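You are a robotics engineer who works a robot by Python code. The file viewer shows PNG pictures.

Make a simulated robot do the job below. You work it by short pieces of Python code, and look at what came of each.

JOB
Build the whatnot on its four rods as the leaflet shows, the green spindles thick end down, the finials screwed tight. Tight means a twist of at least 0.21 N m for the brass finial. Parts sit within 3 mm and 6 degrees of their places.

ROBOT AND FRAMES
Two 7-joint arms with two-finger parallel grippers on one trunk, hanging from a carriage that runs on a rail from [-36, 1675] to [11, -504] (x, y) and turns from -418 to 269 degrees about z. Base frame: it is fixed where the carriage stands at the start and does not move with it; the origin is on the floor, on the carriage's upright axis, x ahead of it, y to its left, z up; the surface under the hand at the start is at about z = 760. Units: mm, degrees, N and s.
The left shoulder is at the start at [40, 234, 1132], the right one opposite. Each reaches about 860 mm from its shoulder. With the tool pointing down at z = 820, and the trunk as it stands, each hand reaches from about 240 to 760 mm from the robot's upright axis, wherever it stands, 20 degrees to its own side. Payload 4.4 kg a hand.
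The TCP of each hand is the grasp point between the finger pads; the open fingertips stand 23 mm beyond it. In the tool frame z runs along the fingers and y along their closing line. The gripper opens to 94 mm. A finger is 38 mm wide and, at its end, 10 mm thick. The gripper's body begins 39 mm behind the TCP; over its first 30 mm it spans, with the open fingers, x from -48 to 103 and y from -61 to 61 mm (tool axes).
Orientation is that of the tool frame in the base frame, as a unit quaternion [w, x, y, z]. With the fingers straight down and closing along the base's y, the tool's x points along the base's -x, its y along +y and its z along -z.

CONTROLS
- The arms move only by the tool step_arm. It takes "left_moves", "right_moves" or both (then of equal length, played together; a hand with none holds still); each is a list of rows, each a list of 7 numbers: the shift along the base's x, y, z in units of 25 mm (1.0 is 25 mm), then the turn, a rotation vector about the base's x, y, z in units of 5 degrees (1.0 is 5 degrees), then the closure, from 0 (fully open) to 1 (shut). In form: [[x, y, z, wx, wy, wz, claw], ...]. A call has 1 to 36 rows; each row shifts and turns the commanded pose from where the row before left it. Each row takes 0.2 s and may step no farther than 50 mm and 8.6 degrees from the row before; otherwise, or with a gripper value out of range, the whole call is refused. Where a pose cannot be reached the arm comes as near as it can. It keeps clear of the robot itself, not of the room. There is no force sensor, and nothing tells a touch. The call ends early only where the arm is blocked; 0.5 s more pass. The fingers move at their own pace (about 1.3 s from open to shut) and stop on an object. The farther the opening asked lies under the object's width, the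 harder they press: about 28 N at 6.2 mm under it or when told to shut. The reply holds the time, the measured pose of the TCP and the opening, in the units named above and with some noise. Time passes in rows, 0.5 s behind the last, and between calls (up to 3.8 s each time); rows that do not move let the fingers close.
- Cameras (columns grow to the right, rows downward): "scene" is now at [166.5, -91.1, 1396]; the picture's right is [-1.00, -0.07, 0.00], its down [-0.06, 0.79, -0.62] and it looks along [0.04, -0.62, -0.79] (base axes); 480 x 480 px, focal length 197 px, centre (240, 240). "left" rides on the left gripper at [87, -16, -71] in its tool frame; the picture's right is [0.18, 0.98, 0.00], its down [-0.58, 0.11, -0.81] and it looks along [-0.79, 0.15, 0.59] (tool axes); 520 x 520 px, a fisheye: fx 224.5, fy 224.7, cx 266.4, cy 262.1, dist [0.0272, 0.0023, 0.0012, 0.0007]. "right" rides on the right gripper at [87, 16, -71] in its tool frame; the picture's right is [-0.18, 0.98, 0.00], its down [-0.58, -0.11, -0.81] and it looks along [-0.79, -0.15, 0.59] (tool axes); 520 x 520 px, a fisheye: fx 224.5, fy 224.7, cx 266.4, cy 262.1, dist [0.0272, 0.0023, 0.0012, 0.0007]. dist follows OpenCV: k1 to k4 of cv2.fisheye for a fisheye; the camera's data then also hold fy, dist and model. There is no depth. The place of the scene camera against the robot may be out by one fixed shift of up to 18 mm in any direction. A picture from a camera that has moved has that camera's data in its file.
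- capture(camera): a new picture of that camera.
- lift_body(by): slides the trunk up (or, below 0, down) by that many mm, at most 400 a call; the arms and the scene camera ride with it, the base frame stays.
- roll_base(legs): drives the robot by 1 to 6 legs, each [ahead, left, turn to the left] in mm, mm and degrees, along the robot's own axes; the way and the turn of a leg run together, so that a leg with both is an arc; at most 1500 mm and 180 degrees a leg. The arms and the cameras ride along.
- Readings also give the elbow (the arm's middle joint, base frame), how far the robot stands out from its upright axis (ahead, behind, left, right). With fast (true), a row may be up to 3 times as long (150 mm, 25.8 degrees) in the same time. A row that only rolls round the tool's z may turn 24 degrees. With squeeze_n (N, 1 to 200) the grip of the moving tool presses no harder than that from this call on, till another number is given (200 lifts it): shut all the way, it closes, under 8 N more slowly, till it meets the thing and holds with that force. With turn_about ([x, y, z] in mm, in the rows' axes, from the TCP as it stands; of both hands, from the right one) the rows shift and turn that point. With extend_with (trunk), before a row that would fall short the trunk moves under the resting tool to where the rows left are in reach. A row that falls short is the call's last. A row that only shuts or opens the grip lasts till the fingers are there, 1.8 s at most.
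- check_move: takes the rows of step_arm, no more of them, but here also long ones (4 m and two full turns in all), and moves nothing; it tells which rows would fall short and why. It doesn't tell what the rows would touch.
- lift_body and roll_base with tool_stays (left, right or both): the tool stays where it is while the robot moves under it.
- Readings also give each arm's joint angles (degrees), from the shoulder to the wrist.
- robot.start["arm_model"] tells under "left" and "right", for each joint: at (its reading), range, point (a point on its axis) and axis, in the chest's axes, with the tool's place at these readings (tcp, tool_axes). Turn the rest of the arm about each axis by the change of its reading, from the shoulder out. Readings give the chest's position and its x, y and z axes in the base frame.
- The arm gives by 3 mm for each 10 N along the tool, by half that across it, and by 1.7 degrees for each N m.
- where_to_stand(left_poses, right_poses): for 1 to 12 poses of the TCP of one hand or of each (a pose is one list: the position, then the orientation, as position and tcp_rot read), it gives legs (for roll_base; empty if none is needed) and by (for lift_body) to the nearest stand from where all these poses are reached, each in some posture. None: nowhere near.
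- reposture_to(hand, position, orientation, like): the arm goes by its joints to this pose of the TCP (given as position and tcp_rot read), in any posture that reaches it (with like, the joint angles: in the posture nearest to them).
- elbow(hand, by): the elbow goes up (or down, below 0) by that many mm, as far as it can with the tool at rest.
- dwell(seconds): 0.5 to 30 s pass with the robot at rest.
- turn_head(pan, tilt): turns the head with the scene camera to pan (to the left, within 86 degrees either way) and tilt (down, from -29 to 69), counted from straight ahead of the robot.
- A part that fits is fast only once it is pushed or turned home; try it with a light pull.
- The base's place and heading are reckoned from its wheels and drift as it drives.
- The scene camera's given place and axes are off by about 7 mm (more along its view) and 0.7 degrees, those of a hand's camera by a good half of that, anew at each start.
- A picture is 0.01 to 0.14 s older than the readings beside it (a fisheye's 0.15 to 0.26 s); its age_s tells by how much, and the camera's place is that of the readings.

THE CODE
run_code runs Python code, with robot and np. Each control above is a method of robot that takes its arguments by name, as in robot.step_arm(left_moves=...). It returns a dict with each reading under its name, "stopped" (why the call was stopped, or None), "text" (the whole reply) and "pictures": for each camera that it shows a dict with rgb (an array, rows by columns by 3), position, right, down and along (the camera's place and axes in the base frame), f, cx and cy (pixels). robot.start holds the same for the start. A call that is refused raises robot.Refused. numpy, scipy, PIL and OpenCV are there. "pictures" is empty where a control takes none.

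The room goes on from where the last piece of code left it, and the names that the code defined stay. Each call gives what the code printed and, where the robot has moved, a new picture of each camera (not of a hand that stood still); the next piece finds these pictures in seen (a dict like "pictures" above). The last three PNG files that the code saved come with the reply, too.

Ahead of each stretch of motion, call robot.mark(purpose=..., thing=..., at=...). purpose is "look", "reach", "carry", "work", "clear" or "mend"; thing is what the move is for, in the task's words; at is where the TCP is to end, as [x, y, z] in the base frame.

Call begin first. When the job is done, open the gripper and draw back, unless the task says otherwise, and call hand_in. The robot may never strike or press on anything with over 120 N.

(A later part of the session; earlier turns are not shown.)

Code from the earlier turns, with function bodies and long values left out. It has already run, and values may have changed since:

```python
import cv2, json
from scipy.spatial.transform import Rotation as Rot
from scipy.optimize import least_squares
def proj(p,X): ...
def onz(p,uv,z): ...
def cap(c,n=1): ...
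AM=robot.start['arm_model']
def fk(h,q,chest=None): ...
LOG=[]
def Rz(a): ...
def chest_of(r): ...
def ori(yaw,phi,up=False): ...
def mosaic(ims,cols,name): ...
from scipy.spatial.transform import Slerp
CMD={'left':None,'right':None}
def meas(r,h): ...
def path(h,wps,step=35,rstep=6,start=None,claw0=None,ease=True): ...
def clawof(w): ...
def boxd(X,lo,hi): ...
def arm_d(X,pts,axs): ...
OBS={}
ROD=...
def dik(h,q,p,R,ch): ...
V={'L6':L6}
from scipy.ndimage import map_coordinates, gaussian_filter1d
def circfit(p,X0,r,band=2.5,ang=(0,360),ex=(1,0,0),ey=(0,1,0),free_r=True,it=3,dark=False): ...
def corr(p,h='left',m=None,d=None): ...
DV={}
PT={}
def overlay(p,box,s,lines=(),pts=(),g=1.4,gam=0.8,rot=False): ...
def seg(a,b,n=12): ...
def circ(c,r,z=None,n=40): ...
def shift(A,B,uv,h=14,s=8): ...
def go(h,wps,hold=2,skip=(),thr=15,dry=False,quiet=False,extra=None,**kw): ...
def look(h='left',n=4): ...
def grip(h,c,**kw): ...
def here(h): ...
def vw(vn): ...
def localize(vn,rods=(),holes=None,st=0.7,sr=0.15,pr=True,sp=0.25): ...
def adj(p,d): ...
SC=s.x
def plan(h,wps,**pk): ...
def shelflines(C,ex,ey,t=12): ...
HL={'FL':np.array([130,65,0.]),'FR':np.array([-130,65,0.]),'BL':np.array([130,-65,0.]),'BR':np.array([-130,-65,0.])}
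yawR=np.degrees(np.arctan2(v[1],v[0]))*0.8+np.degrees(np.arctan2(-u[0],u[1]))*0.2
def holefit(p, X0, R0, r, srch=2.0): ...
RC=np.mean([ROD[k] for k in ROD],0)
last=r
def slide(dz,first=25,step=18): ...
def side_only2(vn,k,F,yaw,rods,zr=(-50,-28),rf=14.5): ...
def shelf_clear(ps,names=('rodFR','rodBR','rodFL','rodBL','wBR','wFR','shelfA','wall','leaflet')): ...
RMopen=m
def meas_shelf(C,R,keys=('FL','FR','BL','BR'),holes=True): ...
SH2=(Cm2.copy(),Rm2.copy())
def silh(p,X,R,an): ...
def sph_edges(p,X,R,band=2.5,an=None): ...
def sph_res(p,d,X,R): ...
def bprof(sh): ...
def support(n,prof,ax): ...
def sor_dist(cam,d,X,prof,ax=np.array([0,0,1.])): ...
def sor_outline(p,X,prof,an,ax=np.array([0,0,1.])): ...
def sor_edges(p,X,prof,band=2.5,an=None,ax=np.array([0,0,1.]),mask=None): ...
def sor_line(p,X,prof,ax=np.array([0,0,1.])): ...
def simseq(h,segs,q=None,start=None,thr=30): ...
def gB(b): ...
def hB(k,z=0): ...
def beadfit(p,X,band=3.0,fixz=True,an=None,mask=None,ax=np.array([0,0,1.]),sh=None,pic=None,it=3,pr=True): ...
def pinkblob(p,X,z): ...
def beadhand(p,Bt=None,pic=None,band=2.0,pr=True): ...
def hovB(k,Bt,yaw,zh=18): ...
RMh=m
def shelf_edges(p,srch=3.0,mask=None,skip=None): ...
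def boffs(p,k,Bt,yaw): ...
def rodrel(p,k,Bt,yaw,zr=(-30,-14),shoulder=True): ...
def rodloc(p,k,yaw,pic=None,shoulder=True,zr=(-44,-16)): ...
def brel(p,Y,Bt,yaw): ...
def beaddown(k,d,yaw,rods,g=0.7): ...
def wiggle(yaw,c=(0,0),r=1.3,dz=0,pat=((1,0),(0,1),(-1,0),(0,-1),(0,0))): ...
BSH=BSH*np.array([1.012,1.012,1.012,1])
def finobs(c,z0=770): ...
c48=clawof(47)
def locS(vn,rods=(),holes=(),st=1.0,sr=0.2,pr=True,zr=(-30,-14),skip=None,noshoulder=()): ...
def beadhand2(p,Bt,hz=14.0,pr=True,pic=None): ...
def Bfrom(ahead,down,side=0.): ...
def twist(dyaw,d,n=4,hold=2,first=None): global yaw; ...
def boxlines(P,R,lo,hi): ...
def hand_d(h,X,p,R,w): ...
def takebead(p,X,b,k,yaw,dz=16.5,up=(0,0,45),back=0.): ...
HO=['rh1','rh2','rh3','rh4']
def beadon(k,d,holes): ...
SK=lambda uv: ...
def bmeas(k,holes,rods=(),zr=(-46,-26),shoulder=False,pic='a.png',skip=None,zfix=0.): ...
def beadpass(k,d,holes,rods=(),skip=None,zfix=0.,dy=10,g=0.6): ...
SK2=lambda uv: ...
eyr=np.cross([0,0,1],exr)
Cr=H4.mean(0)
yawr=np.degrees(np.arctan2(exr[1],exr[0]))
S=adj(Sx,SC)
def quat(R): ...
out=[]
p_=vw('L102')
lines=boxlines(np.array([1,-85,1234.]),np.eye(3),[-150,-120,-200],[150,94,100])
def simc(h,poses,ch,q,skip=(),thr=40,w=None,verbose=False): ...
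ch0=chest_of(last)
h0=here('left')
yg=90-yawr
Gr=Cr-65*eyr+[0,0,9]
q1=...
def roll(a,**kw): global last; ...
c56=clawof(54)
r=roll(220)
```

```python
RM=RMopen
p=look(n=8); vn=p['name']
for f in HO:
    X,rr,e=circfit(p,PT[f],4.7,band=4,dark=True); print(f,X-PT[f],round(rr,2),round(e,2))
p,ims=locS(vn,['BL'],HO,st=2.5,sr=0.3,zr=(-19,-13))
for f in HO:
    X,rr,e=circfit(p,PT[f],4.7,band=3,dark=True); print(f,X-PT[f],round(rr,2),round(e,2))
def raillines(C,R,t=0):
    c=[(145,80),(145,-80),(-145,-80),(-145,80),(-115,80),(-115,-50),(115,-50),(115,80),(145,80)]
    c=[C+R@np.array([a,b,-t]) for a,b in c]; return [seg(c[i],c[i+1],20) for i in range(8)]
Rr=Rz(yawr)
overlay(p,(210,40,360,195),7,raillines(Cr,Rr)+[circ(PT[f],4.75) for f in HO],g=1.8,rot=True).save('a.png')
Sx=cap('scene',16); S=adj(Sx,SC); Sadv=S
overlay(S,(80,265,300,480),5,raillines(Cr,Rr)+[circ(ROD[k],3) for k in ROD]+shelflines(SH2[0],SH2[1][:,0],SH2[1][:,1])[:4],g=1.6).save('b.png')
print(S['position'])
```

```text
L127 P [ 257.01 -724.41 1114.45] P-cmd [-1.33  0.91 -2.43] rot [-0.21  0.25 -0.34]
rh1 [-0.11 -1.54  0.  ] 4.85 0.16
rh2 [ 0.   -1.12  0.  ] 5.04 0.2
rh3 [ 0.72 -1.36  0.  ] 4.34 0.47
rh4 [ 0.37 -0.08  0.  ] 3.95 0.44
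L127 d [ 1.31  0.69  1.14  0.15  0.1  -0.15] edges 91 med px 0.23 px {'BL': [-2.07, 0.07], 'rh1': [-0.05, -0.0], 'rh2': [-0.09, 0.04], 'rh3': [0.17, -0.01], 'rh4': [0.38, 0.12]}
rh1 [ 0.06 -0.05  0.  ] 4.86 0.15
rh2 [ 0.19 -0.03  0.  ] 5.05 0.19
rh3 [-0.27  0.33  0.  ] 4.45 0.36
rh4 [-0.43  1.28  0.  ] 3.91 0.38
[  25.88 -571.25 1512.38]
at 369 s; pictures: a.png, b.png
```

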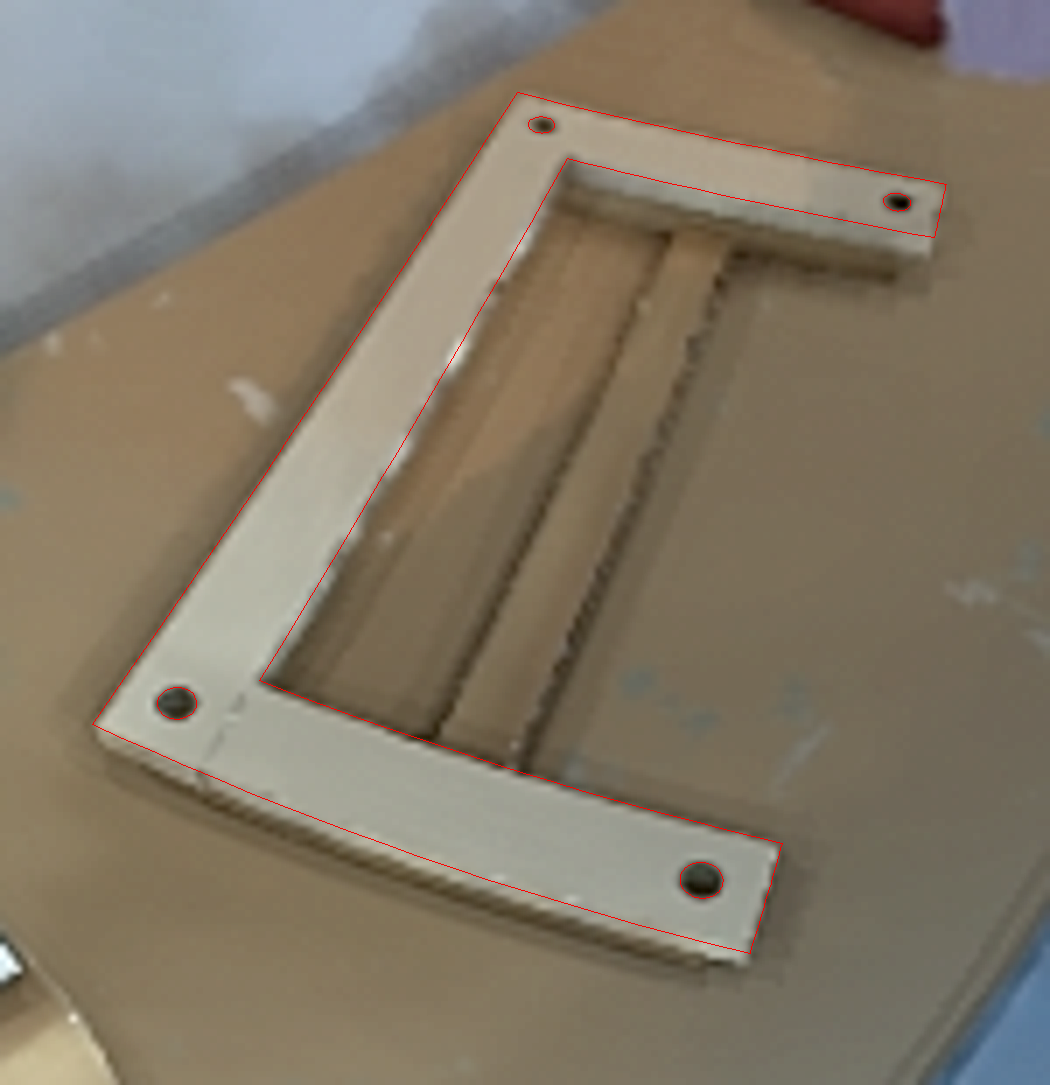

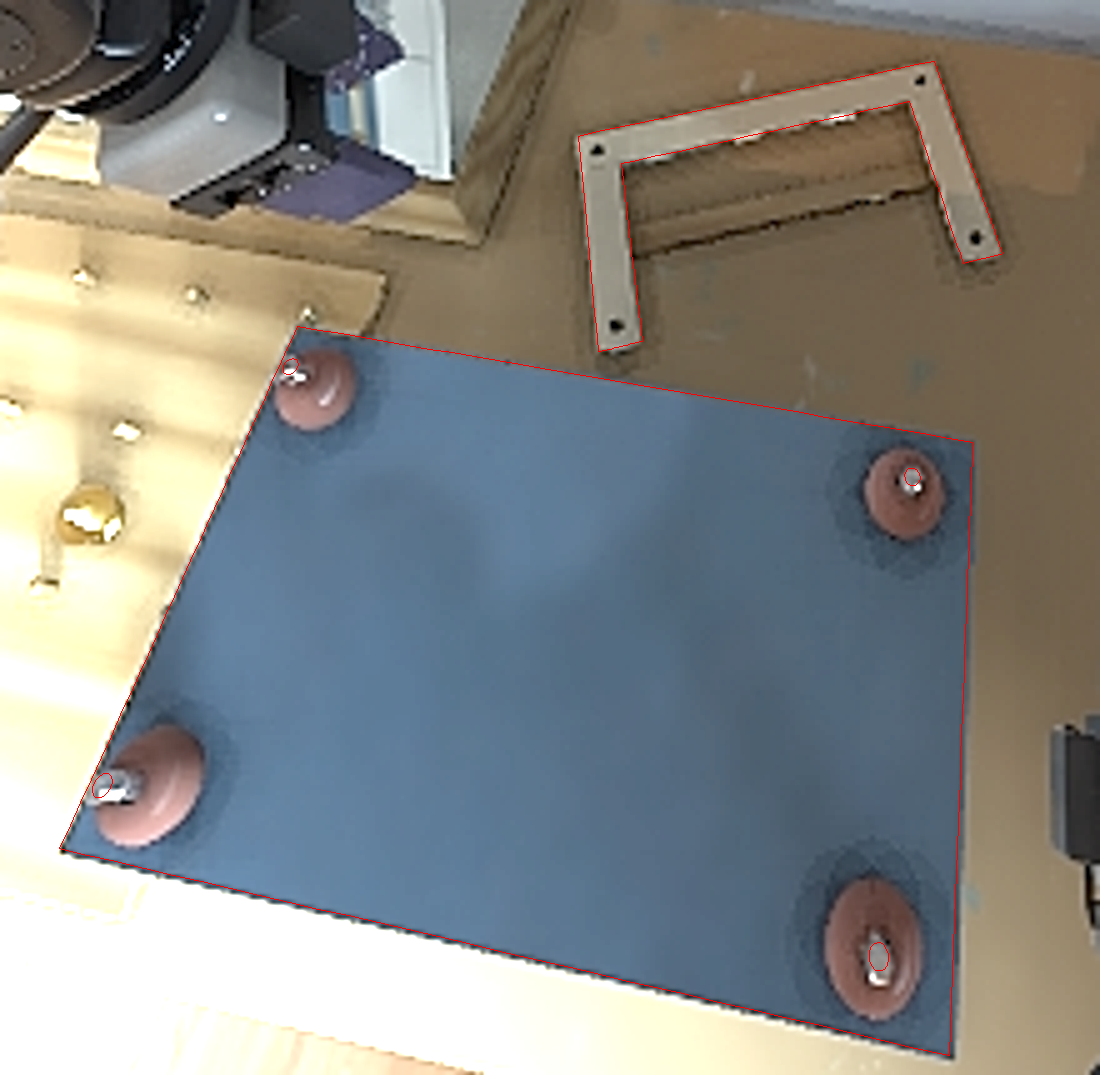

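```python
Rg=ori(yg,70)
wr=[(np.array([175,-835,1060.]),ori(64,70)),(Gr+[8,12,130],Rg),(Gr+[0,0,55],Rg,None,28),(Gr+[0,0,35],Rg,None,15)]
ch=chest_of(last); q=simc('left',plan('left',wr+[(Gr,Rg)]),ch,np.array(last['left_joint angles']),w=54,skip=['rail','table'])
Rpl=ori(90-yawR,70); Tp=np.array([124.3,-640.,1100.])
ps=path('left',[(Gr+[0,0,40],None),(Gr+[0,15,160],ori(75,70)),(np.array([122,-850,1105.]),Rpl),(Tp+[0,-60,12],Rpl),(Tp,None),(Tp-[0,0,42],None)],start=(Gr,Rg)); q=simc('left',ps,ch,q,w=30,skip=['rail','table'])
go('left',wr,step=36)
p=look(n=8); vn=p['name']; p,_=localize(vn,[],holes=HO,st=1.5)
overlay(p,(60,0,460,300),3,raillines(Cr,Rr)+[circ(PT[f],4.75) for f in HO],g=1.8,rot=True).save('a.png')
```

```text
rows 15 ik err 0.0 q end [ 67.  24. -98.  67.  85. -47. -24.] min [ 67.  24. -98.  67.  85. -72. -24.] max [ 95.  66. -91. 127.  93. -47.   1.] elbow [ 363. -670. 1093.] close: [((40.0, 14), ('fore', 'leaflet'))]
rows 18 ik err 0.0 q end [ 89.  50. -95. 140.  85. -67.   2.] min [ 68.  25. -98.  69.  85. -74. -29.] max [ 94.  50. -89. 140. 101. -49.   2.] elbow [ 505. -612. 1229.] close: [((15.7, 17), ('finger', 'shelfB')), ((22.0, 17), ('cam', 'rodBL')), ((39.8, 17), ('bracket', 'rodBL')), ((39.9, 17), ('cam', 'bBL'))]
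left t 372.5 stop None pos [ 112.6 -911.6  834.1] err [-2.09  1.21 -2.55] rot err [-0.05  0.18 -0.58] w 53.9 q [69.3, 26.0, -97.1, 71.6, 84.5, -50.1, -21.8] elb [375.1, -671.4, 1105.9]
L128 P [ 112.9  -912.91  835.36] P-cmd [-1.79 -0.1  -1.29] rot [-0.09  0.27 -0.44]
Traceback (most recent call last):
  File "code195", line 7, in <module>
    p=look(n=8); vn=p['name']; p,_=localize(vn,[],holes=HO,st=1.5)
                                   ~~~~~~~~^^^^^^^^^^^^^^^^^^^^^^^
  File "code40", line 19, in localize
    s=least_squares(lambda d:np.r_[((proj(corr(V[vn],h,None,d),X)-uv)/sp).ravel(),d[:3]/st,d[3:]/sr],np.zeros(6),loss='soft_l1',f_scale=2)
  File "code40", line 19, in <lambda>
    s=least_squares(lambda d:np.r_[((proj(corr(V[vn],h,None,d),X)-uv)/sp).ravel(),d[:3]/st,d[3:]/sr],np.zeros(6),loss='soft_l1',f_scale=2)
                                     ~~~~^^^^^^^^^^^^^^^^^^^^^^^^
  File "code2", line 7, in proj
    X=np.asarray(X,float); c=(X-np.asarray(p['position']))@camR(p).T
                              ~^~~~~~~~~~~~~~~~~~~~~~~~~~
ValueError: operands could not be broadcast together with shapes (0,) (3,)
at 373 s; pictures: scene, left
```

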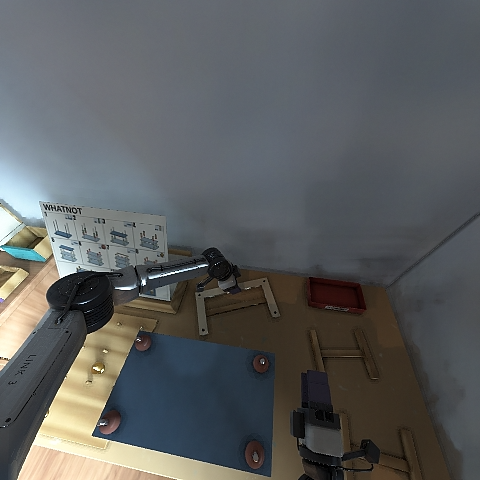

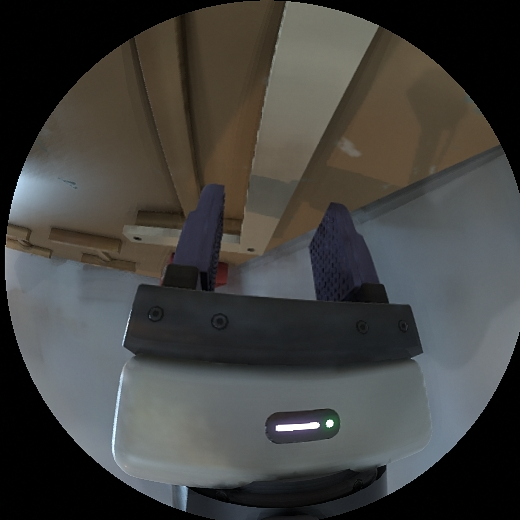

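```python
RT=10.
RPOLY=np.array([(145,80),(145,-80),(-145,-80),(-145,80),(-115,80),(-115,-50),(115,-50),(115,80)],float)
SPOLY=np.array([(160,90),(160,-90),(-160,-90),(-160,90)],float)
def poly_obs(p,C,R,poly,th,mask=None,srch=3.0,step=5,minw=2.0,gmin=3,skip=None):
    """silhouette points of a flat part: top edge where the side is hidden, bottom edge where it shows"""
    A=[];B=[];N=[]; tp=np.arange(-1,1.001,0.025); im=np.asarray(p['rgb']).astype('f4'); Hh,Ww=im.shape[:2]
    for i in range(len(poly)):
        a,b=poly[i],poly[(i+1)%len(poly)]; L=np.linalg.norm(b-a); t=(b-a)/L; n=np.array([-t[1],t[0]])
        for s in np.arange(6,L-5.9,step):
            X=np.r_[a+t*s,0.]; nw=R@np.r_[n,0]; tw=R@np.r_[t,0]
            if (p['position']-(C+R@X))@nw>0: X[2]=-th
            Xw=C+R@X
            if (Xw-p['position'])@p['along']<=0: continue
            uv=proj(p,Xw); tt=proj(p,Xw+tw)-uv; tt/=np.linalg.norm(tt); nn=np.array([-tt[1],tt[0]])
            if skip is not None and skip(uv,X): continue
            w=max(minw,srch*p['f']/np.linalg.norm(Xw-p['position']))
            q=uv+(tp*w)[None,:,None]*nn+np.linspace(-1.2,1.2,4)[:,None,None]*tt; qi=np.round(q).astype(int)
            if qi.min()<1 or qi[...,0].max()>Ww-2 or qi[...,1].max()>Hh-2: continue
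            if mask is not None and not mask[qi[...,1],qi[...,0]].all(): continue
            I=cv2.remap(im,q[...,0].astype('f4'),q[...,1].astype('f4'),cv2.INTER_CUBIC).mean(0)
            g=np.linalg.norm(gaussian_filter1d(I,0.45/(0.025*w),axis=0,order=1,mode='nearest'),axis=-1)/(0.025*w); j=g.argmax()
            if 0<j<len(tp)-1 and g[j]>gmin: A.append(X);B.append(uv+tp[j]*w*nn);N.append(nn)
    return np.array(A),np.array(B),np.array(N)
def rv(x): return Rot.from_rotvec(np.radians(x)).as_matrix()
def polyfit(views,C,R,poly,th,sig=(3,3,3,1,1,1),srch=(3.5,1.5,1.2),pr='rail',sp=0.25,**kw):
    """views: list of (p,mask); pose of the part with a prior about the given pose"""
    x=np.zeros(6); C0,R0=C,R
    for sr in srch:
        O=[(p,)+poly_obs(p,C,R,poly,th,mask=m,srch=sr,minw=min(2.5,sr+0.3),**kw) for p,m in views]; O=[o for o in O if len(o[1])]
        f=lambda x:np.concatenate([((proj(p,C0+x[:3]+A@(rv(x[3:])@R0).T)-B)*N).sum(1)/sp/2 for p,A,B,N in O]+[x/np.array(sig)])
        s=least_squares(f,x,loss='soft_l1',f_scale=0.6); x=s.x; C=C0+x[:3]; R=rv(x[3:])@R0
    sd=np.sqrt(np.diag(np.linalg.inv(s.jac.T@s.jac)))
    if pr: print(pr,'C',C,'rot',np.degrees(Rot.from_matrix(R).as_rotvec()),'n',[len(o[1]) for o in O],'med px',(np.median(np.abs(s.fun[:-6]))*sp*2).round(2),'sd',sd)
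    return C,R,O
m=np.zeros((520,520),np.uint8); cv2.circle(m,(266,262),250,1,-1)
cv2.fillPoly(m,[np.array([[196,180],[230,180],[218,286],[312,294],[305,235],[328,198],[352,202],[385,280],[420,298],[440,400],[440,520],[100,520],[105,380],[130,278],[158,262],[182,215]])],0); RM54=m
C1,R1,O=polyfit([(vw('L127'),RM54)],Cr,Rr,RPOLY,RT)
p=vw(vn); C1,R1,O=polyfit([(p,RM54)],Cr,Rr,RPOLY,RT,sig=(2,2,1.5,.3,.3,.4))
overlay(p,(100,0,400,280),4,raillines(C1,R1)+[circ(C1+R1@HL[k],4.75) for k in HL],pts=C1+O[0][1]@R1.T,g=1.8,rot=True).save('a.png')
print('TCP in rail axes',R1.T@(p['P']-C1), 'hand yaw vs rail',np.degrees(Rot.from_matrix(R1.T@p['R']@ori(90,70).T).as_rotvec()))
```

```text
rail C [  86.22 -859.15  782.6 ] rot [ 1.09  2.03 22.31] n [216] med px 0.3 sd [0.76 1.26 1.77 0.39 0.44 0.22]
rail C [  73.31 -859.57  784.79] rot [-0.07  0.02 23.07] n [118] med px 0.12 sd [0.83 0.38 0.23 0.14 0.11 0.05]
TCP in rail axes [ 15.5  -64.65  50.5 ] hand yaw vs rail [ 0.1   0.25 -0.44]
at 373 s; pictures: a.png
```

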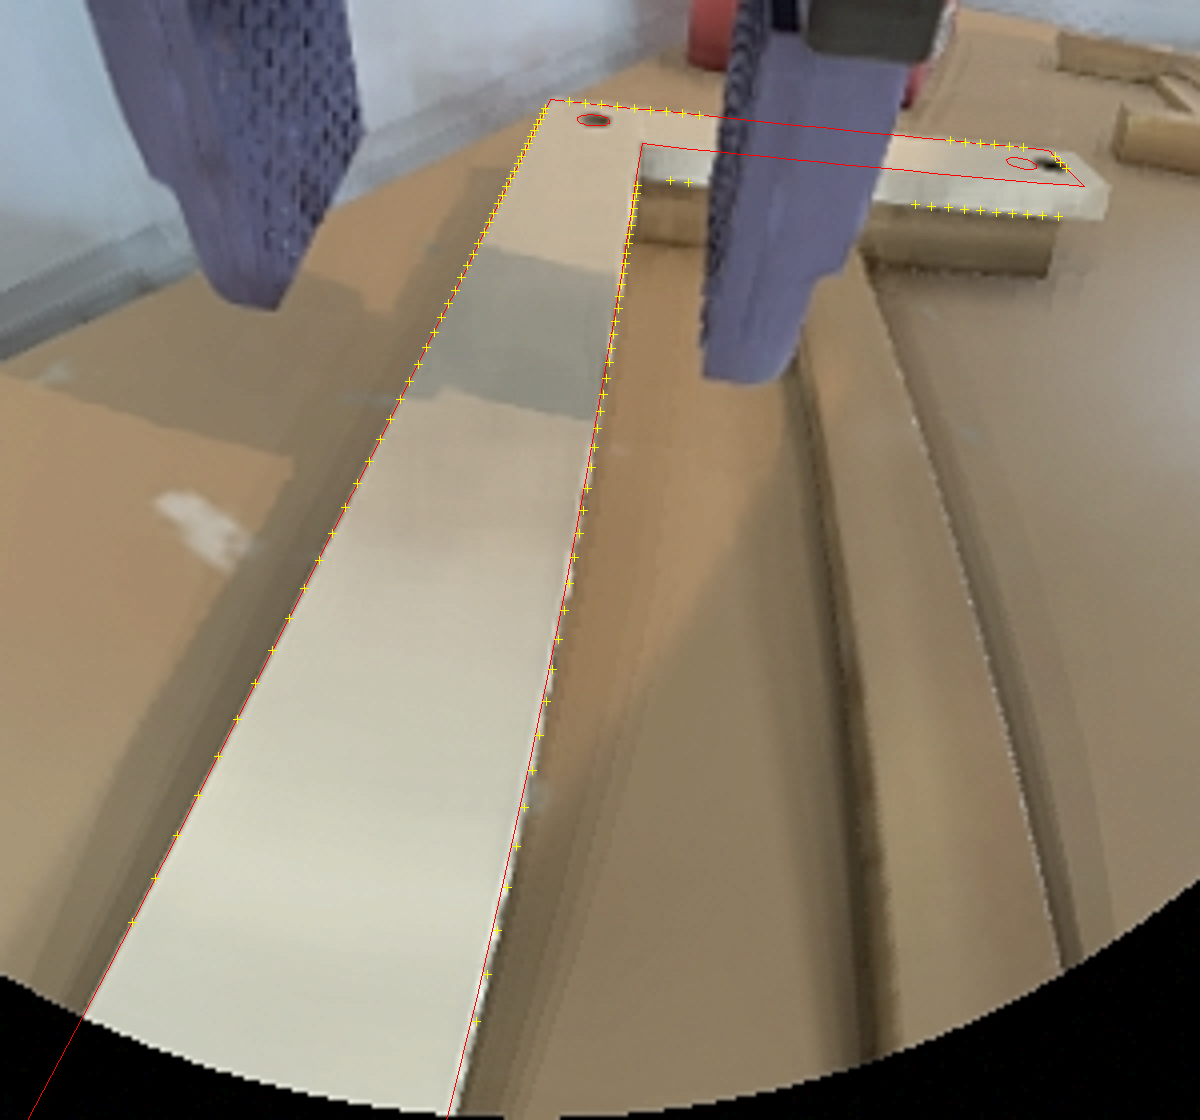

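```python
def rpoly(b): return np.array([(130+b,65+b),(130+b,-65-b),(-130-b,-65-b),(-130-b,65+b),(-130+b,65+b),(-130+b,-65+b),(130-b,-65+b),(130-b,65+b)],float)
for b in (13,13.5,14,14.5):
  for th in (10,):
    print(b,th); polyfit([(vw('L127'),RM54)],Cr,Rr,rpoly(b),th,srch=(3,2,2)); polyfit([(p,RM54)],Cr,Rr,rpoly(b),th,sig=(2,2,1.5,.3,.3,.4),srch=(2.5,1.5,1.2))
overlay(p,(100,0,400,280),4,[seg(Cr+Rr@np.r_[a,0],Cr+Rr@np.r_[c,0],20) for a,c in zip(rpoly(14),np.roll(rpoly(14),1,0))]+[circ(Cr+Rr@HL[k],4.75) for k in HL],g=1.8,rot=True).save('a.png')
```

```text
13 10
rail C [  92.33 -850.12  796.41] rot [-0.01 -0.77 23.24] n [212] med px 0.26 sd [0.54 0.79 1.15 0.34 0.27 0.13]
rail C [  93.41 -848.46  795.35] rot [-0.15 -0.9  23.34] n [113] med px 0.15 sd [1.5  0.68 0.3  0.13 0.19 0.07]
13.5 10
rail C [  91.14 -851.56  794.05] rot [ 0.17 -0.31 23.11] n [217] med px 0.11 sd [0.37 0.44 0.7  0.27 0.16 0.09]
rail C [  89.12 -850.98  792.64] rot [-0.11 -0.5  23.21] n [116] med px 0.12 sd [0.82 0.37 0.22 0.13 0.12 0.05]
14 10
rail C [  90.15 -852.93  791.84] rot [ 0.31  0.11 23.02] n [217] med px 0.11 sd [0.42 0.57 0.85 0.27 0.2  0.11]
rail C [  86.73 -852.57  790.49] rot [ 0.06  0.02 23.07] n [117] med px 0.14 sd [0.71 0.33 0.22 0.13 0.11 0.05]
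14.5 10
rail C [  88.4  -855.56  787.87] rot [ 0.54  0.91 22.76] n [216] med px 0.23 sd [0.71 1.14 1.62 0.32 0.38 0.19]
rail C [  83.62 -854.43  788.32] rot [ 0.2   0.39 22.97] n [116] med px 0.18 sd [1.45 0.64 0.3  0.16 0.2  0.07]
at 373 s; pictures: a.png
```

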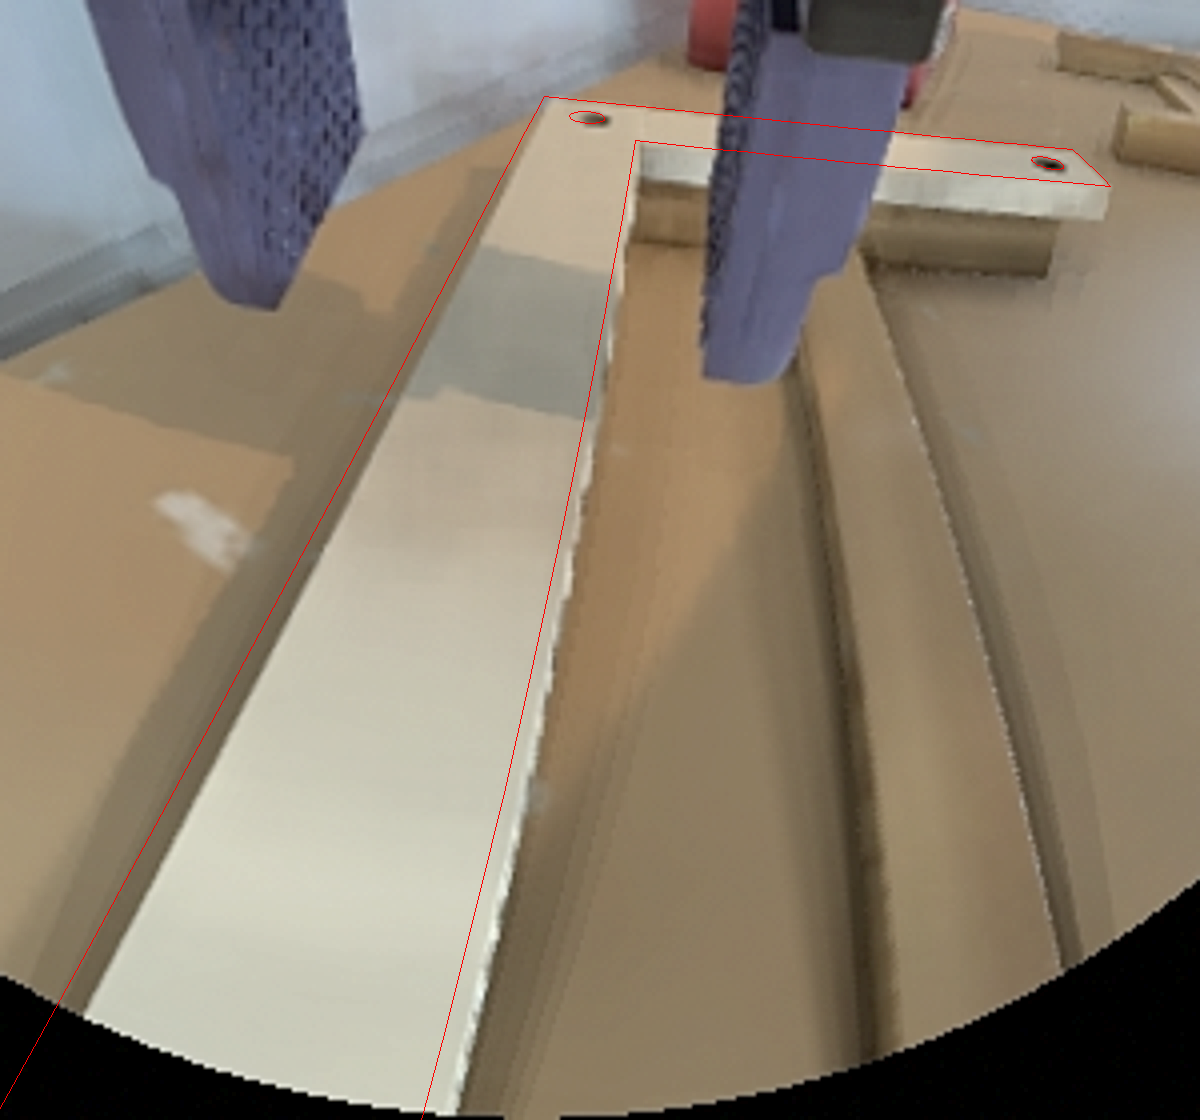

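```python
RPOLY=rpoly(14)
def raillines(C,R,t=0): return [seg(C+R@np.r_[a,-t],C+R@np.r_[c,-t],20) for a,c in zip(RPOLY,np.roll(RPOLY,1,0))]
C1,R1,O=polyfit([(p,RM54)],Cr,Rr,RPOLY,RT,sig=(1.2,1.2,0.8,.2,.2,.4),srch=(2.5,1.5,1.2))
print(R1.T@(p['P']-C1)); g=C1+R1@np.array([0,-65,9.5]); d=g-p['P']; print(d)
Rg2=Rz(0.3)@Rg; h=here('left')
go('left',[(h+[d[0],d[1],d[2]*0.4],Rg2,None,14),(h+d,Rg2,None,14)],hold=0,ease=False)
grip('left',1.0); OBS.pop('rail')
robot.mark(purpose='carry',thing='rail',at=[124.,-640.,1062.])
go('left',[(here('left')+[0,0,45],None,None,12)],hold=2)
p=look(n=8); RM=RMh
Rh=p['R']@ori(90,70).T; Ch=p['P']-Rh@np.array([0,-65,9.5])
Ch,Rh,O=polyfit([(p,RMh)],Ch,Rh,RPOLY,RT,sig=(1.5,1.5,1.5,1,1,1),srch=(3,1.5,1.2))
print('TCP in rail axes',Rh.T@(p['P']-Ch))
overlay(p,(100,0,400,290),4,raillines(Ch,Rh)+[circ(Ch+Rh@HL[k],4.75) for k in HL],pts=Ch+O[0][1]@Rh.T,g=1.8,rot=True).save('a.png')
```

```text
rail C [  86.84 -852.52  790.5 ] rot [ 0.06  0.03 23.06] n [117] med px 0.12 sd [0.67 0.31 0.21 0.12 0.1  0.05]
[  0.31 -65.72  44.92]
[ -0.59   0.58 -35.42]
left t 373.6 stop None pos [ 111.4 -909.8  799.3] err [-2.7   2.44 -1.92] rot err [-0.1   0.33 -0.27] w 53.9 q [65.9, 24.1, -96.8, 67.4, 83.7, -47.7, -23.7] elb [362.0, -668.3, 1087.4]
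left t 374.5 stop None pos [ 111.9 -910.1  799.5] err [-2.2   2.14 -1.72] rot err [-0.18  0.17 -0.27] w 27.6 q [66.0, 24.1, -96.8, 67.4, 83.6, -47.7, -23.6] elb [365.0, -665.5, 1089.6]
left t 376.0 stop None pos [ 110.5 -911.   843.1] err [-3.6   1.24 -3.12] rot err [-0.22  0.28 -0.38] w 27.3 q [70.0, 26.4, -97.2, 73.1, 83.9, -50.5, -20.0] elb [376.6, -671.7, 1113.5]
L129 P [ 112.   -911.87  844.53] P-cmd [-2.11  0.37 -1.69] rot [-0.14  0.29 -0.22]
rail C [  85.95 -852.77  834.72] rot [ 0.04 -0.06 22.92] n [59] med px 0.12 sd [0.97 0.41 0.16 0.25 0.07 0.13]
TCP in rail axes [  0.98 -64.57   9.83]
at 376 s; pictures: scene, left, a.png
```

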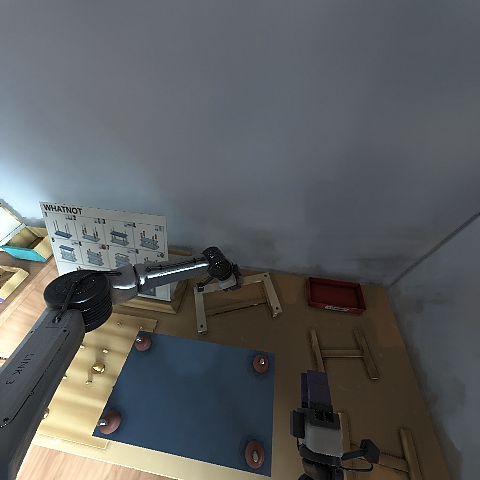

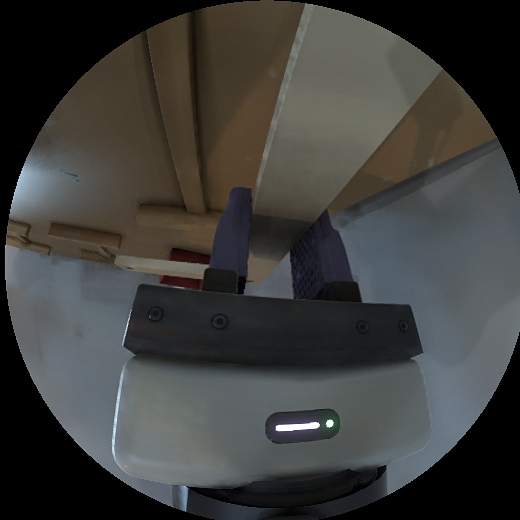

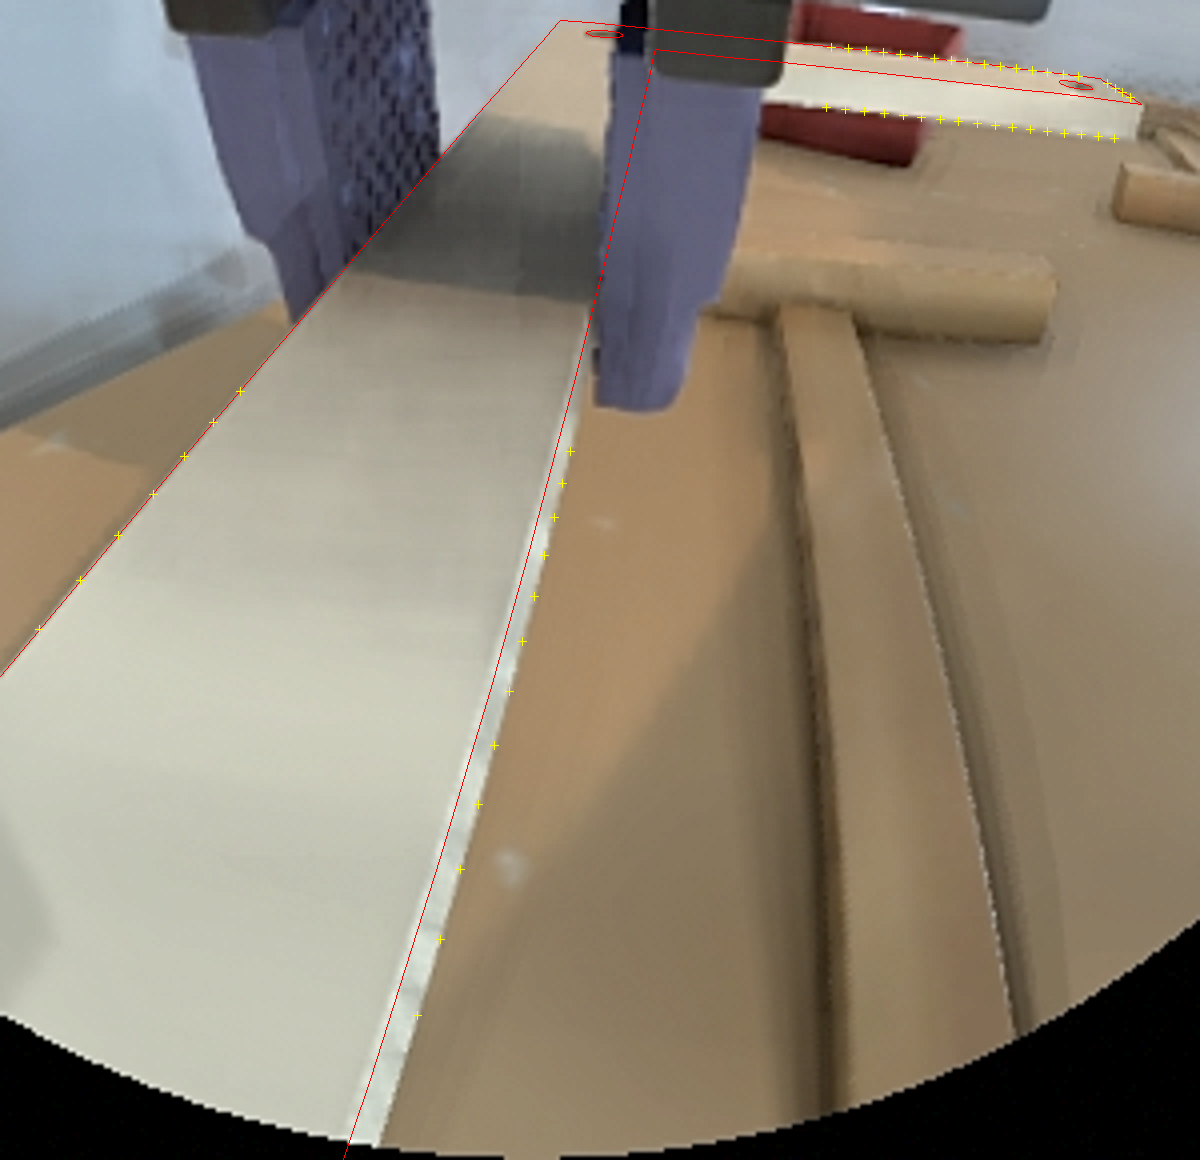

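```python
RinH=(p['R'].T@(Ch-p['P']),p['R'].T@Rh); print(RinH[0])
def rail_clear(ps):
    out={}
    for i,(p_,R_,c_) in enumerate(ps):
        C=p_+R_@RinH[0]; Rw=R_@RinH[1]
        for k in OBS:
            if k in('table','tray'): continue
            L=(OBS[k]-C)@Rw; d=min(boxd(L,[-144,-79,-10],[144,-51,0]).min(),boxd(L,[-144,-79,-10],[-116,79,0]).min(),boxd(L,[116,-79,-10],[144,79,0]).min())
            if d<40 and (k not in out or d<out[k][0]): out[k]=(round(float(d),1),i)
    print('rail clearance',out)
Rpl=Rz(yawR)@RinH[1].T; print(np.degrees(Rot.from_matrix(Rpl@ori(90-yawR,70).T).as_rotvec()))
Rpl=Slerp([0,1],Rot.from_matrix([Rpl,ori(90-yawR,70)]))(0.5).as_matrix()
Tp=np.r_[RC[:2],1089.5]-Rpl@RinH[0]+[1.5,-1,1.5]; print(Tp)
wc=[(Gr+[0,10,160],ori(75,70)),(np.array([120,-865,1085.]),Rpl),(np.array([122,-810,1115.]),Rpl),(Tp+[0,-40,14],Rpl),(Tp,None,None,12)]
ps=plan('left',wc,step=30); rail_clear(ps); go('left',wc,dry=True,step=30)
go('left',wc,step=30,hold=3)
p=look(n=8); Sx=cap('scene',16); S=adj(Sx,SC)
Ch=p['P']+p['R']@RinH[0]; Rh=p['R']@RinH[1]
overlay(S,(80,300,300,480),5,raillines(Ch,Rh)+[circ(Ch+Rh@HL[k],4.75) for k in HL],g=1.4).save('a.png')
```

```text
[  2.72 -64.58   9.43]
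[-0.05  0.38  0.21]
[ 126.64 -640.6  1100.81]
rail clearance {'rodBR': (16.1, 19), 'rodBL': (17.0, 19), 'rodFR': (16.2, 19), 'rodFL': (17.0, 19), 'bBR': (38.1, 19), 'bFR': (38.1, 19), 'bBL': (39.0, 19), 'bFL': (39.0, 19)}
rows 22 ik err 0.0 q end [ 93.  50. -90. 140.  92. -70.   2.] elbow [ 507. -610. 1252.] close: []
every row is in reach
left t 380.7 stop None pos [ 122.7 -638.5 1100. ] err [-2.84  2.4  -1.41] rot err [-0.14  0.43 -0.29] w 27.3 q [92.7, 49.9, -89.5, 140.4, 92.3, -69.8, 2.0] elb [505.6, -612.0, 1249.0]
L130 P [ 123.54 -639.59 1100.83] P-cmd [-2.    1.3  -0.58] rot [-0.04  0.44 -0.09]
at 381 s; pictures: scene, left, a.png
```

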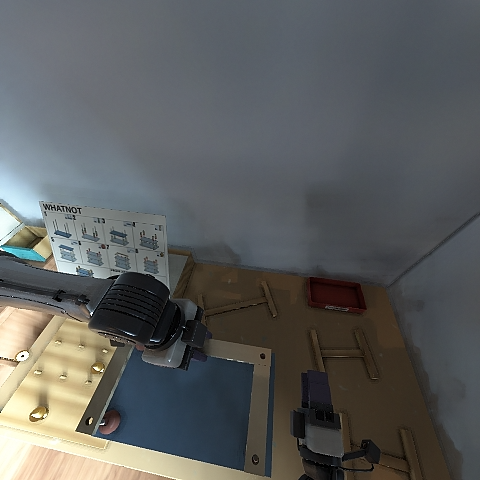

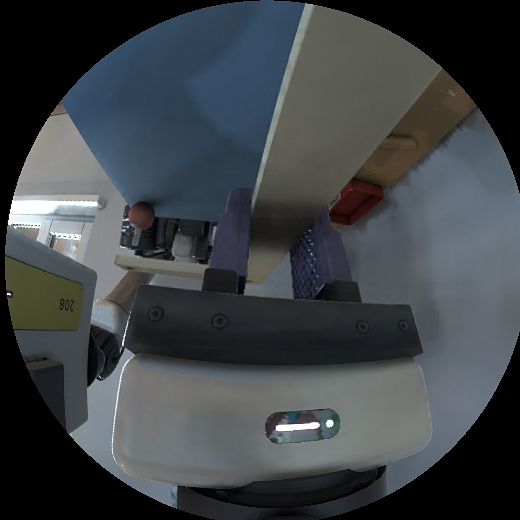

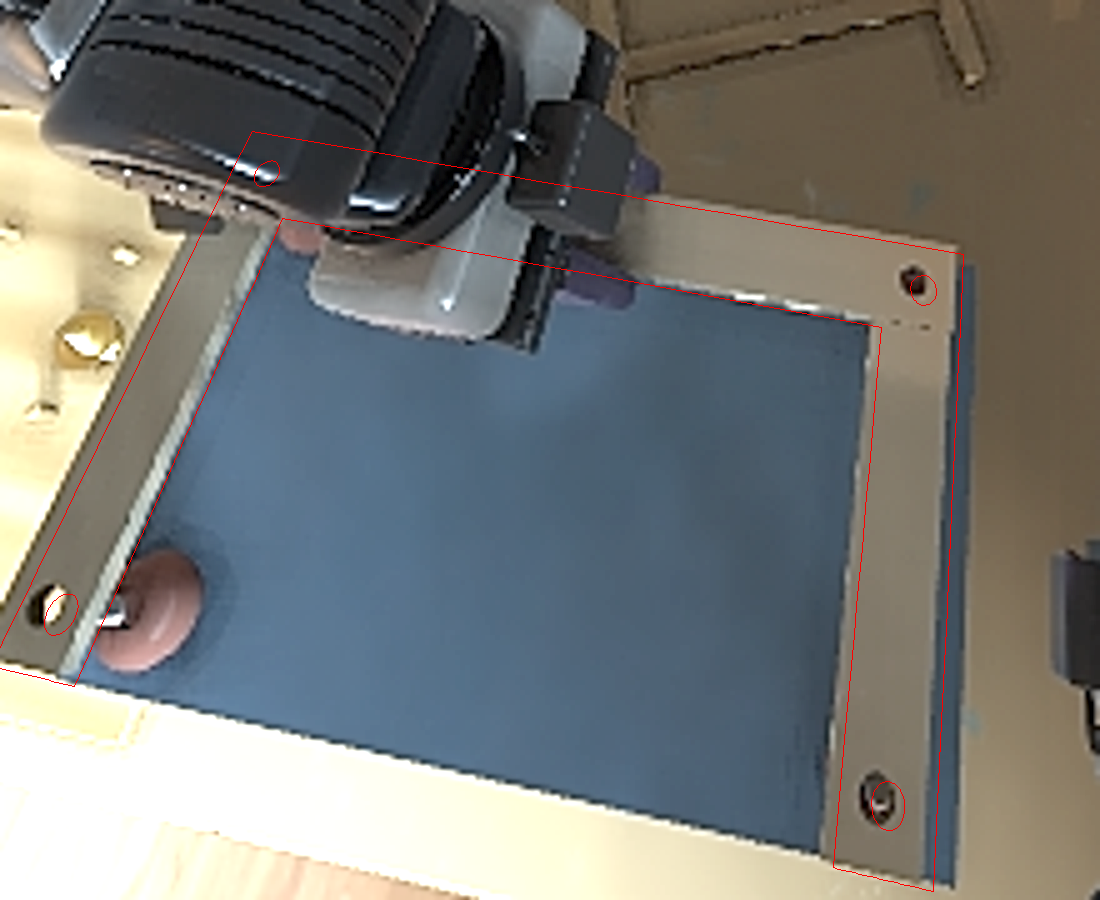

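```python
print([shift(Sadv,S,uv)[0] for uv in ((335,295),(345,355),(60,385),(385,440),(180,445),(98,370))], S['position']-Sadv['position'])
def camfit(p0,C,R,poly,th,extra=(),sig=(3,3,3,.3,.3,.3),mask=None,skip=None,srch=(5,2.5,2),pr=True):
    x=np.zeros(6); p=p0
    for sr in srch:
        A,B,N=poly_obs(p,C,R,poly,th,mask=mask,srch=sr,minw=1.5,skip=skip); Xw=C+A@R.T
        f=lambda x:np.concatenate([((proj(adj(p0,x),Xw)-B)*N).sum(1)/0.25/2]+[(proj(adj(p0,x),X)-uv)/s for X,uv,s in extra]+[x/np.array(sig)])
        s=least_squares(f,x,loss='soft_l1',f_scale=1); x=s.x; p=adj(p0,x)
    if pr: print('cam d',x,'n',len(A),'med px',(np.median(np.abs(s.fun[:len(A)]))*0.5).round(2),'extra',s.fun[len(A):-6].round(1))
    return p
ex_=[(PT[f],proj(Sadv,circfit(Sadv,PT[f],4.7,band=4,dark=True)[0]),0.25) for f in HO]
SA=camfit(Sadv,SH2[0],SH2[1],SPOLY,12,extra=ex_,skip=lambda uv,X:abs(X[1])<89 and X[0]>0 and abs(abs(X[1])-65)<25)
mosaic([overlay(SA,(u-12,v-14,u+12,v+14),12,[circ(ROD[k],3.5),sor_line(SA,np.r_[ROD[k][:2],1028.8],bprof(BSH))],g=1.5) for k in HL for u,v in [np.round(proj(SA,ROD[k]-[0,0,18])).astype(int)]],4,'a.png')
for k in HL: print(k,beadfit(SA,np.r_[ROD[k][:2],1028.8],band=3,pr=False)[:2]-ROD[k][:2])
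```

```text
[array([0.6, 0. ]), array([-5.8,  0. ]), array([-0.2,  0. ]), array([0.2, 0. ]), array([3., 1.]), array([-0.2, -0.2])] [-0.1 -0.1 -1.5]
cam d [ 2.23  1.8  -3.1  -0.24  0.09 -0.14] n 174 med px 0.09 extra [ 1.6 -0.5  1.4 -0.2  0.3  0.1  1.   0.2]
FL [0.48 1.06]
FR [0.85 2.01]
BL [1.59 1.5 ]
BR [1.69 0.41]
at 381 s; pictures: a.png
```

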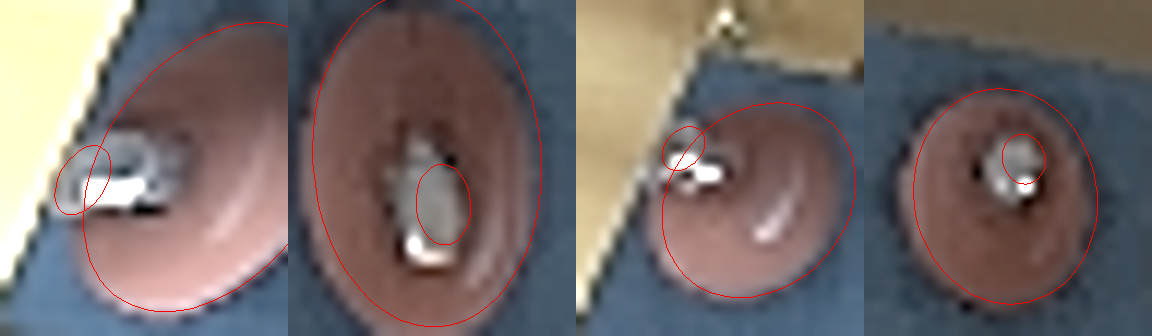

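```python
ex2_=list(ex_)
for k in HL:
    X=np.r_[ROD[k][:2],1028.8]; Xb=beadfit(SA,X,band=3.5,pr=False); ex2_.append((X,proj(SA,Xb),0.3))
for k,dv in dict(FR=(-0.7,0.05),BR=(-0.67,0.05)).items(): ex2_.append((ROD[k],proj(SA,ROD[k])+dv,0.25))
f=lambda x:np.concatenate([(proj(adj(Sadv,x),X)-uv)/s for X,uv,s in ex2_]+[x/np.array([3,3,3,.3,.3,.3])])
s=least_squares(f,np.zeros(6),loss='soft_l1'); print(s.x,s.fun[:-6].round(1)); SA=adj(Sadv,s.x)
mosaic([overlay(SA,(u-12,v-14,u+12,v+14),12,[circ(ROD[k],3.5),sor_line(SA,np.r_[ROD[k][:2],1028.8],bprof(BSH))],g=1.5) for k in HL for u,v in [np.round(proj(SA,ROD[k]-[0,0,18])).astype(int)]],4,'a.png')
mS=np.ones((480,480),np.uint8); cv2.fillPoly(mS,[np.array([[0,200],[215,200],[216,345],[212,366],[195,376],[136,366],[130,352],[0,352]])],0)
def scene_now(n=16):
    Sx=cap('scene',n); q=dict(SA); q['rgb']=Sx['rgb']
    pts=[((335,295),780),((60,385),780),((98,370),800),((385,440),780),((38,413),800),((345,300),780)]
    ob=[]
    for uv,z in pts:
        sh,c=shift(Sadv,q,uv,h=10,s=3)
        if c>0.93 and np.abs(sh).max()<1.5: ob.append((onz(SA,uv,z),np.array(uv)+sh))
    s=least_squares(lambda x:np.concatenate([(proj(adj(SA,x),X)-uv)/0.15 for X,uv in ob]+[x/np.array([.3,.3,1.5,.03,.03,.03])]),np.zeros(6),loss='soft_l1')
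    print('scene cam moved',s.x,len(ob)); return adj(q,s.x)
def rail_holes(Sq,C,R,keys=('FL','FR','BR'),srch=4.0,pic='b.png'):
    out={}
    for k in keys:
        X=holefit(Sq,C+R@HL[k],R,4.75,srch)[0]; out[k]=X
    mosaic([overlay(Sq,(u-9,v-9,u+9,v+9),18,[circ(out[k],4.75)],g=1.6) for k in keys for u,v in [np.round(proj(Sq,out[k])).astype(int)]],3,pic)
    return out
Sq=scene_now()
# left camera, fixed on the shelf and the front-right rod
mL=RMh.copy(); cv2.fillPoly(mL,[np.array([[300,0],[520,0],[520,300],[105,300],[105,245],[240,255],[250,180]])],0); cv2.fillPoly(mL,[np.array([[112,195],[225,210],[225,260],[112,260]])],0)
def left_now(vn):
    DV.pop(vn,None); p=vw(vn); x=np.zeros(6); C,R=SH2
    for sr in (4,2,1.5):
        A,B,N=poly_obs(p,C,R,SPOLY,12,mask=mL,srch=sr); Xw=C+A@R.T
        Xb=beadfit(p,np.r_[ROD['FR'][:2],1028.8],band=sr,pr=False,an=np.arange(0,360,8.)); ub=proj(p,Xb)
        s=least_squares(lambda x:np.r_[((proj(corr(V[vn],'left',None,x),Xw)-B)*N).sum(1)/0.5,(proj(corr(V[vn],'left',None,x),np.r_[ROD['FR'][:2],1028.8])-ub)/0.5,x[:3]/1.2,x[3:]/0.2],x,loss='soft_l1'); x=s.x; DV[vn]=x; p=vw(vn)
    print(vn,'d',x,'n',len(A)); return p
pl=left_now(p['name']); Ch=pl['P']+pl['R']@RinH[0]; Rh=pl['R']@RinH[1]; print('by hand camera',Ch-RC,np.degrees(Rot.from_matrix(Rh).as_rotvec()))
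Cs,Rs,O=polyfit([(Sq,mS)],Ch,Rh,RPOLY,RT,sig=(4,4,1,.25,.25,1),srch=(5,2.5,2)); print('by scene edges',Cs-RC)
hs=rail_holes(Sq,Cs,Rs,srch=2.5); print({k:(hs[k]-ROD[k]).round(2) for k in hs})
```

```text
[-0.46  0.46 -3.13 -0.15 -0.08 -0.26] [ 0.4  0.   0.   0.3 -0.8 -0.3 -0.3 -0.2 -0.4 -0.3  1.8 -3.6  0.9 -0.4  0.5  0.3 -0.6  1.3 -0.5  0.5]
scene cam moved [-0.01  0.07 -0.97  0.01  0.   -0.02] 3
L130 d [ 0.15 -0.21 -0.4   0.    0.07 -0.08] n 23
by hand camera [-1.34 -0.21 26.15] [-0.01  0.32  0.98]
rail C [ 125.41 -577.94 1093.07] rot [-0.04  0.24  0.7 ] n [134] med px 0.12 sd [0.15 0.15 0.38 0.24 0.19 0.07]
by scene edges [ 2.51 -2.88 28.62]
{'FL': array([ 2.75, -4.15, 27.26]), 'FR': array([ 3.06, -1.4 , 29.78]), 'BR': array([ 2.36, -1.6 , 29.47])}
at 381 s; pictures: a.png, b.png
```

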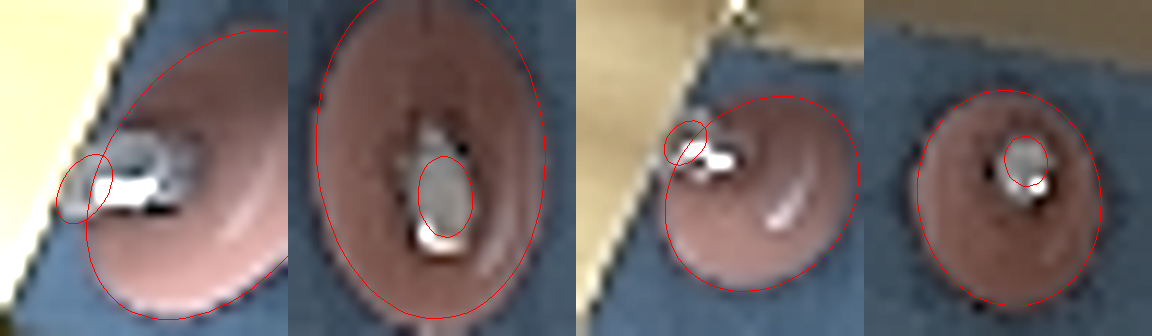

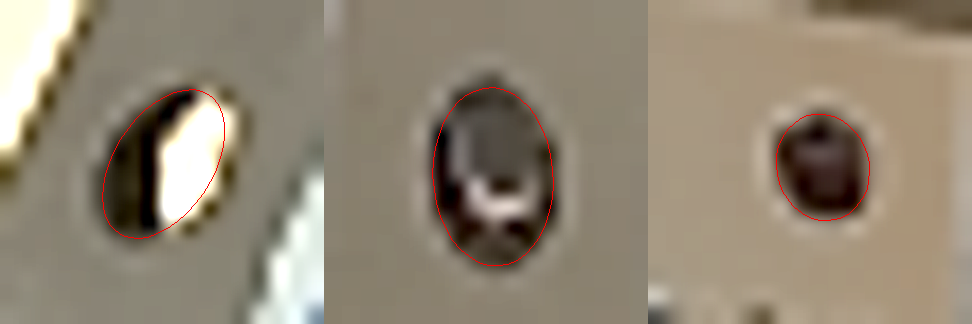

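```python
C2_,R2_,O=polyfit([(pl,RMh)],Ch,Rh,RPOLY,RT,sig=(1.5,1.5,1.5,1,1,1),srch=(3,1.5,1.2)); print(pl['R'].T@(C2_-pl['P']),RinH[0])
overlay(pl,(40,0,460,300),3,raillines(Ch,Rh)+shelflines(SH2[0],SH2[1][:,0],SH2[1][:,1])[:4]+[sor_line(pl,np.r_[ROD['FR'][:2],1028.8],bprof(BSH)),circ(ROD['FR'],3.7),circ(ROD['FR']-[0,0,12],4)],g=1.8,rot=True).save('a.png')
pr=look('right',8); overlay(pr,(150,150,400,330),5,raillines(Cs,Rs)+raillines(Cs,Rs,10)+[circ(ROD[k],3.7) for k in ROD],g=1.8).rotate(-90,expand=True).save('b.png')
```

```text
rail C [ 121.52 -575.27 1090.46] rot [-0.08  0.35  0.98] n [59] med px 0.15 sd [1.03 0.17 0.17 0.25 0.15 0.13]
[  2.73 -64.57   9.58] [  2.72 -64.58   9.43]
R131 P [-123.48 -622.69 1000.23] P-cmd [0.99 0.38 0.83] rot [-0.48 -0.23  0.13]
at 381 s; pictures: a.png, b.png
```

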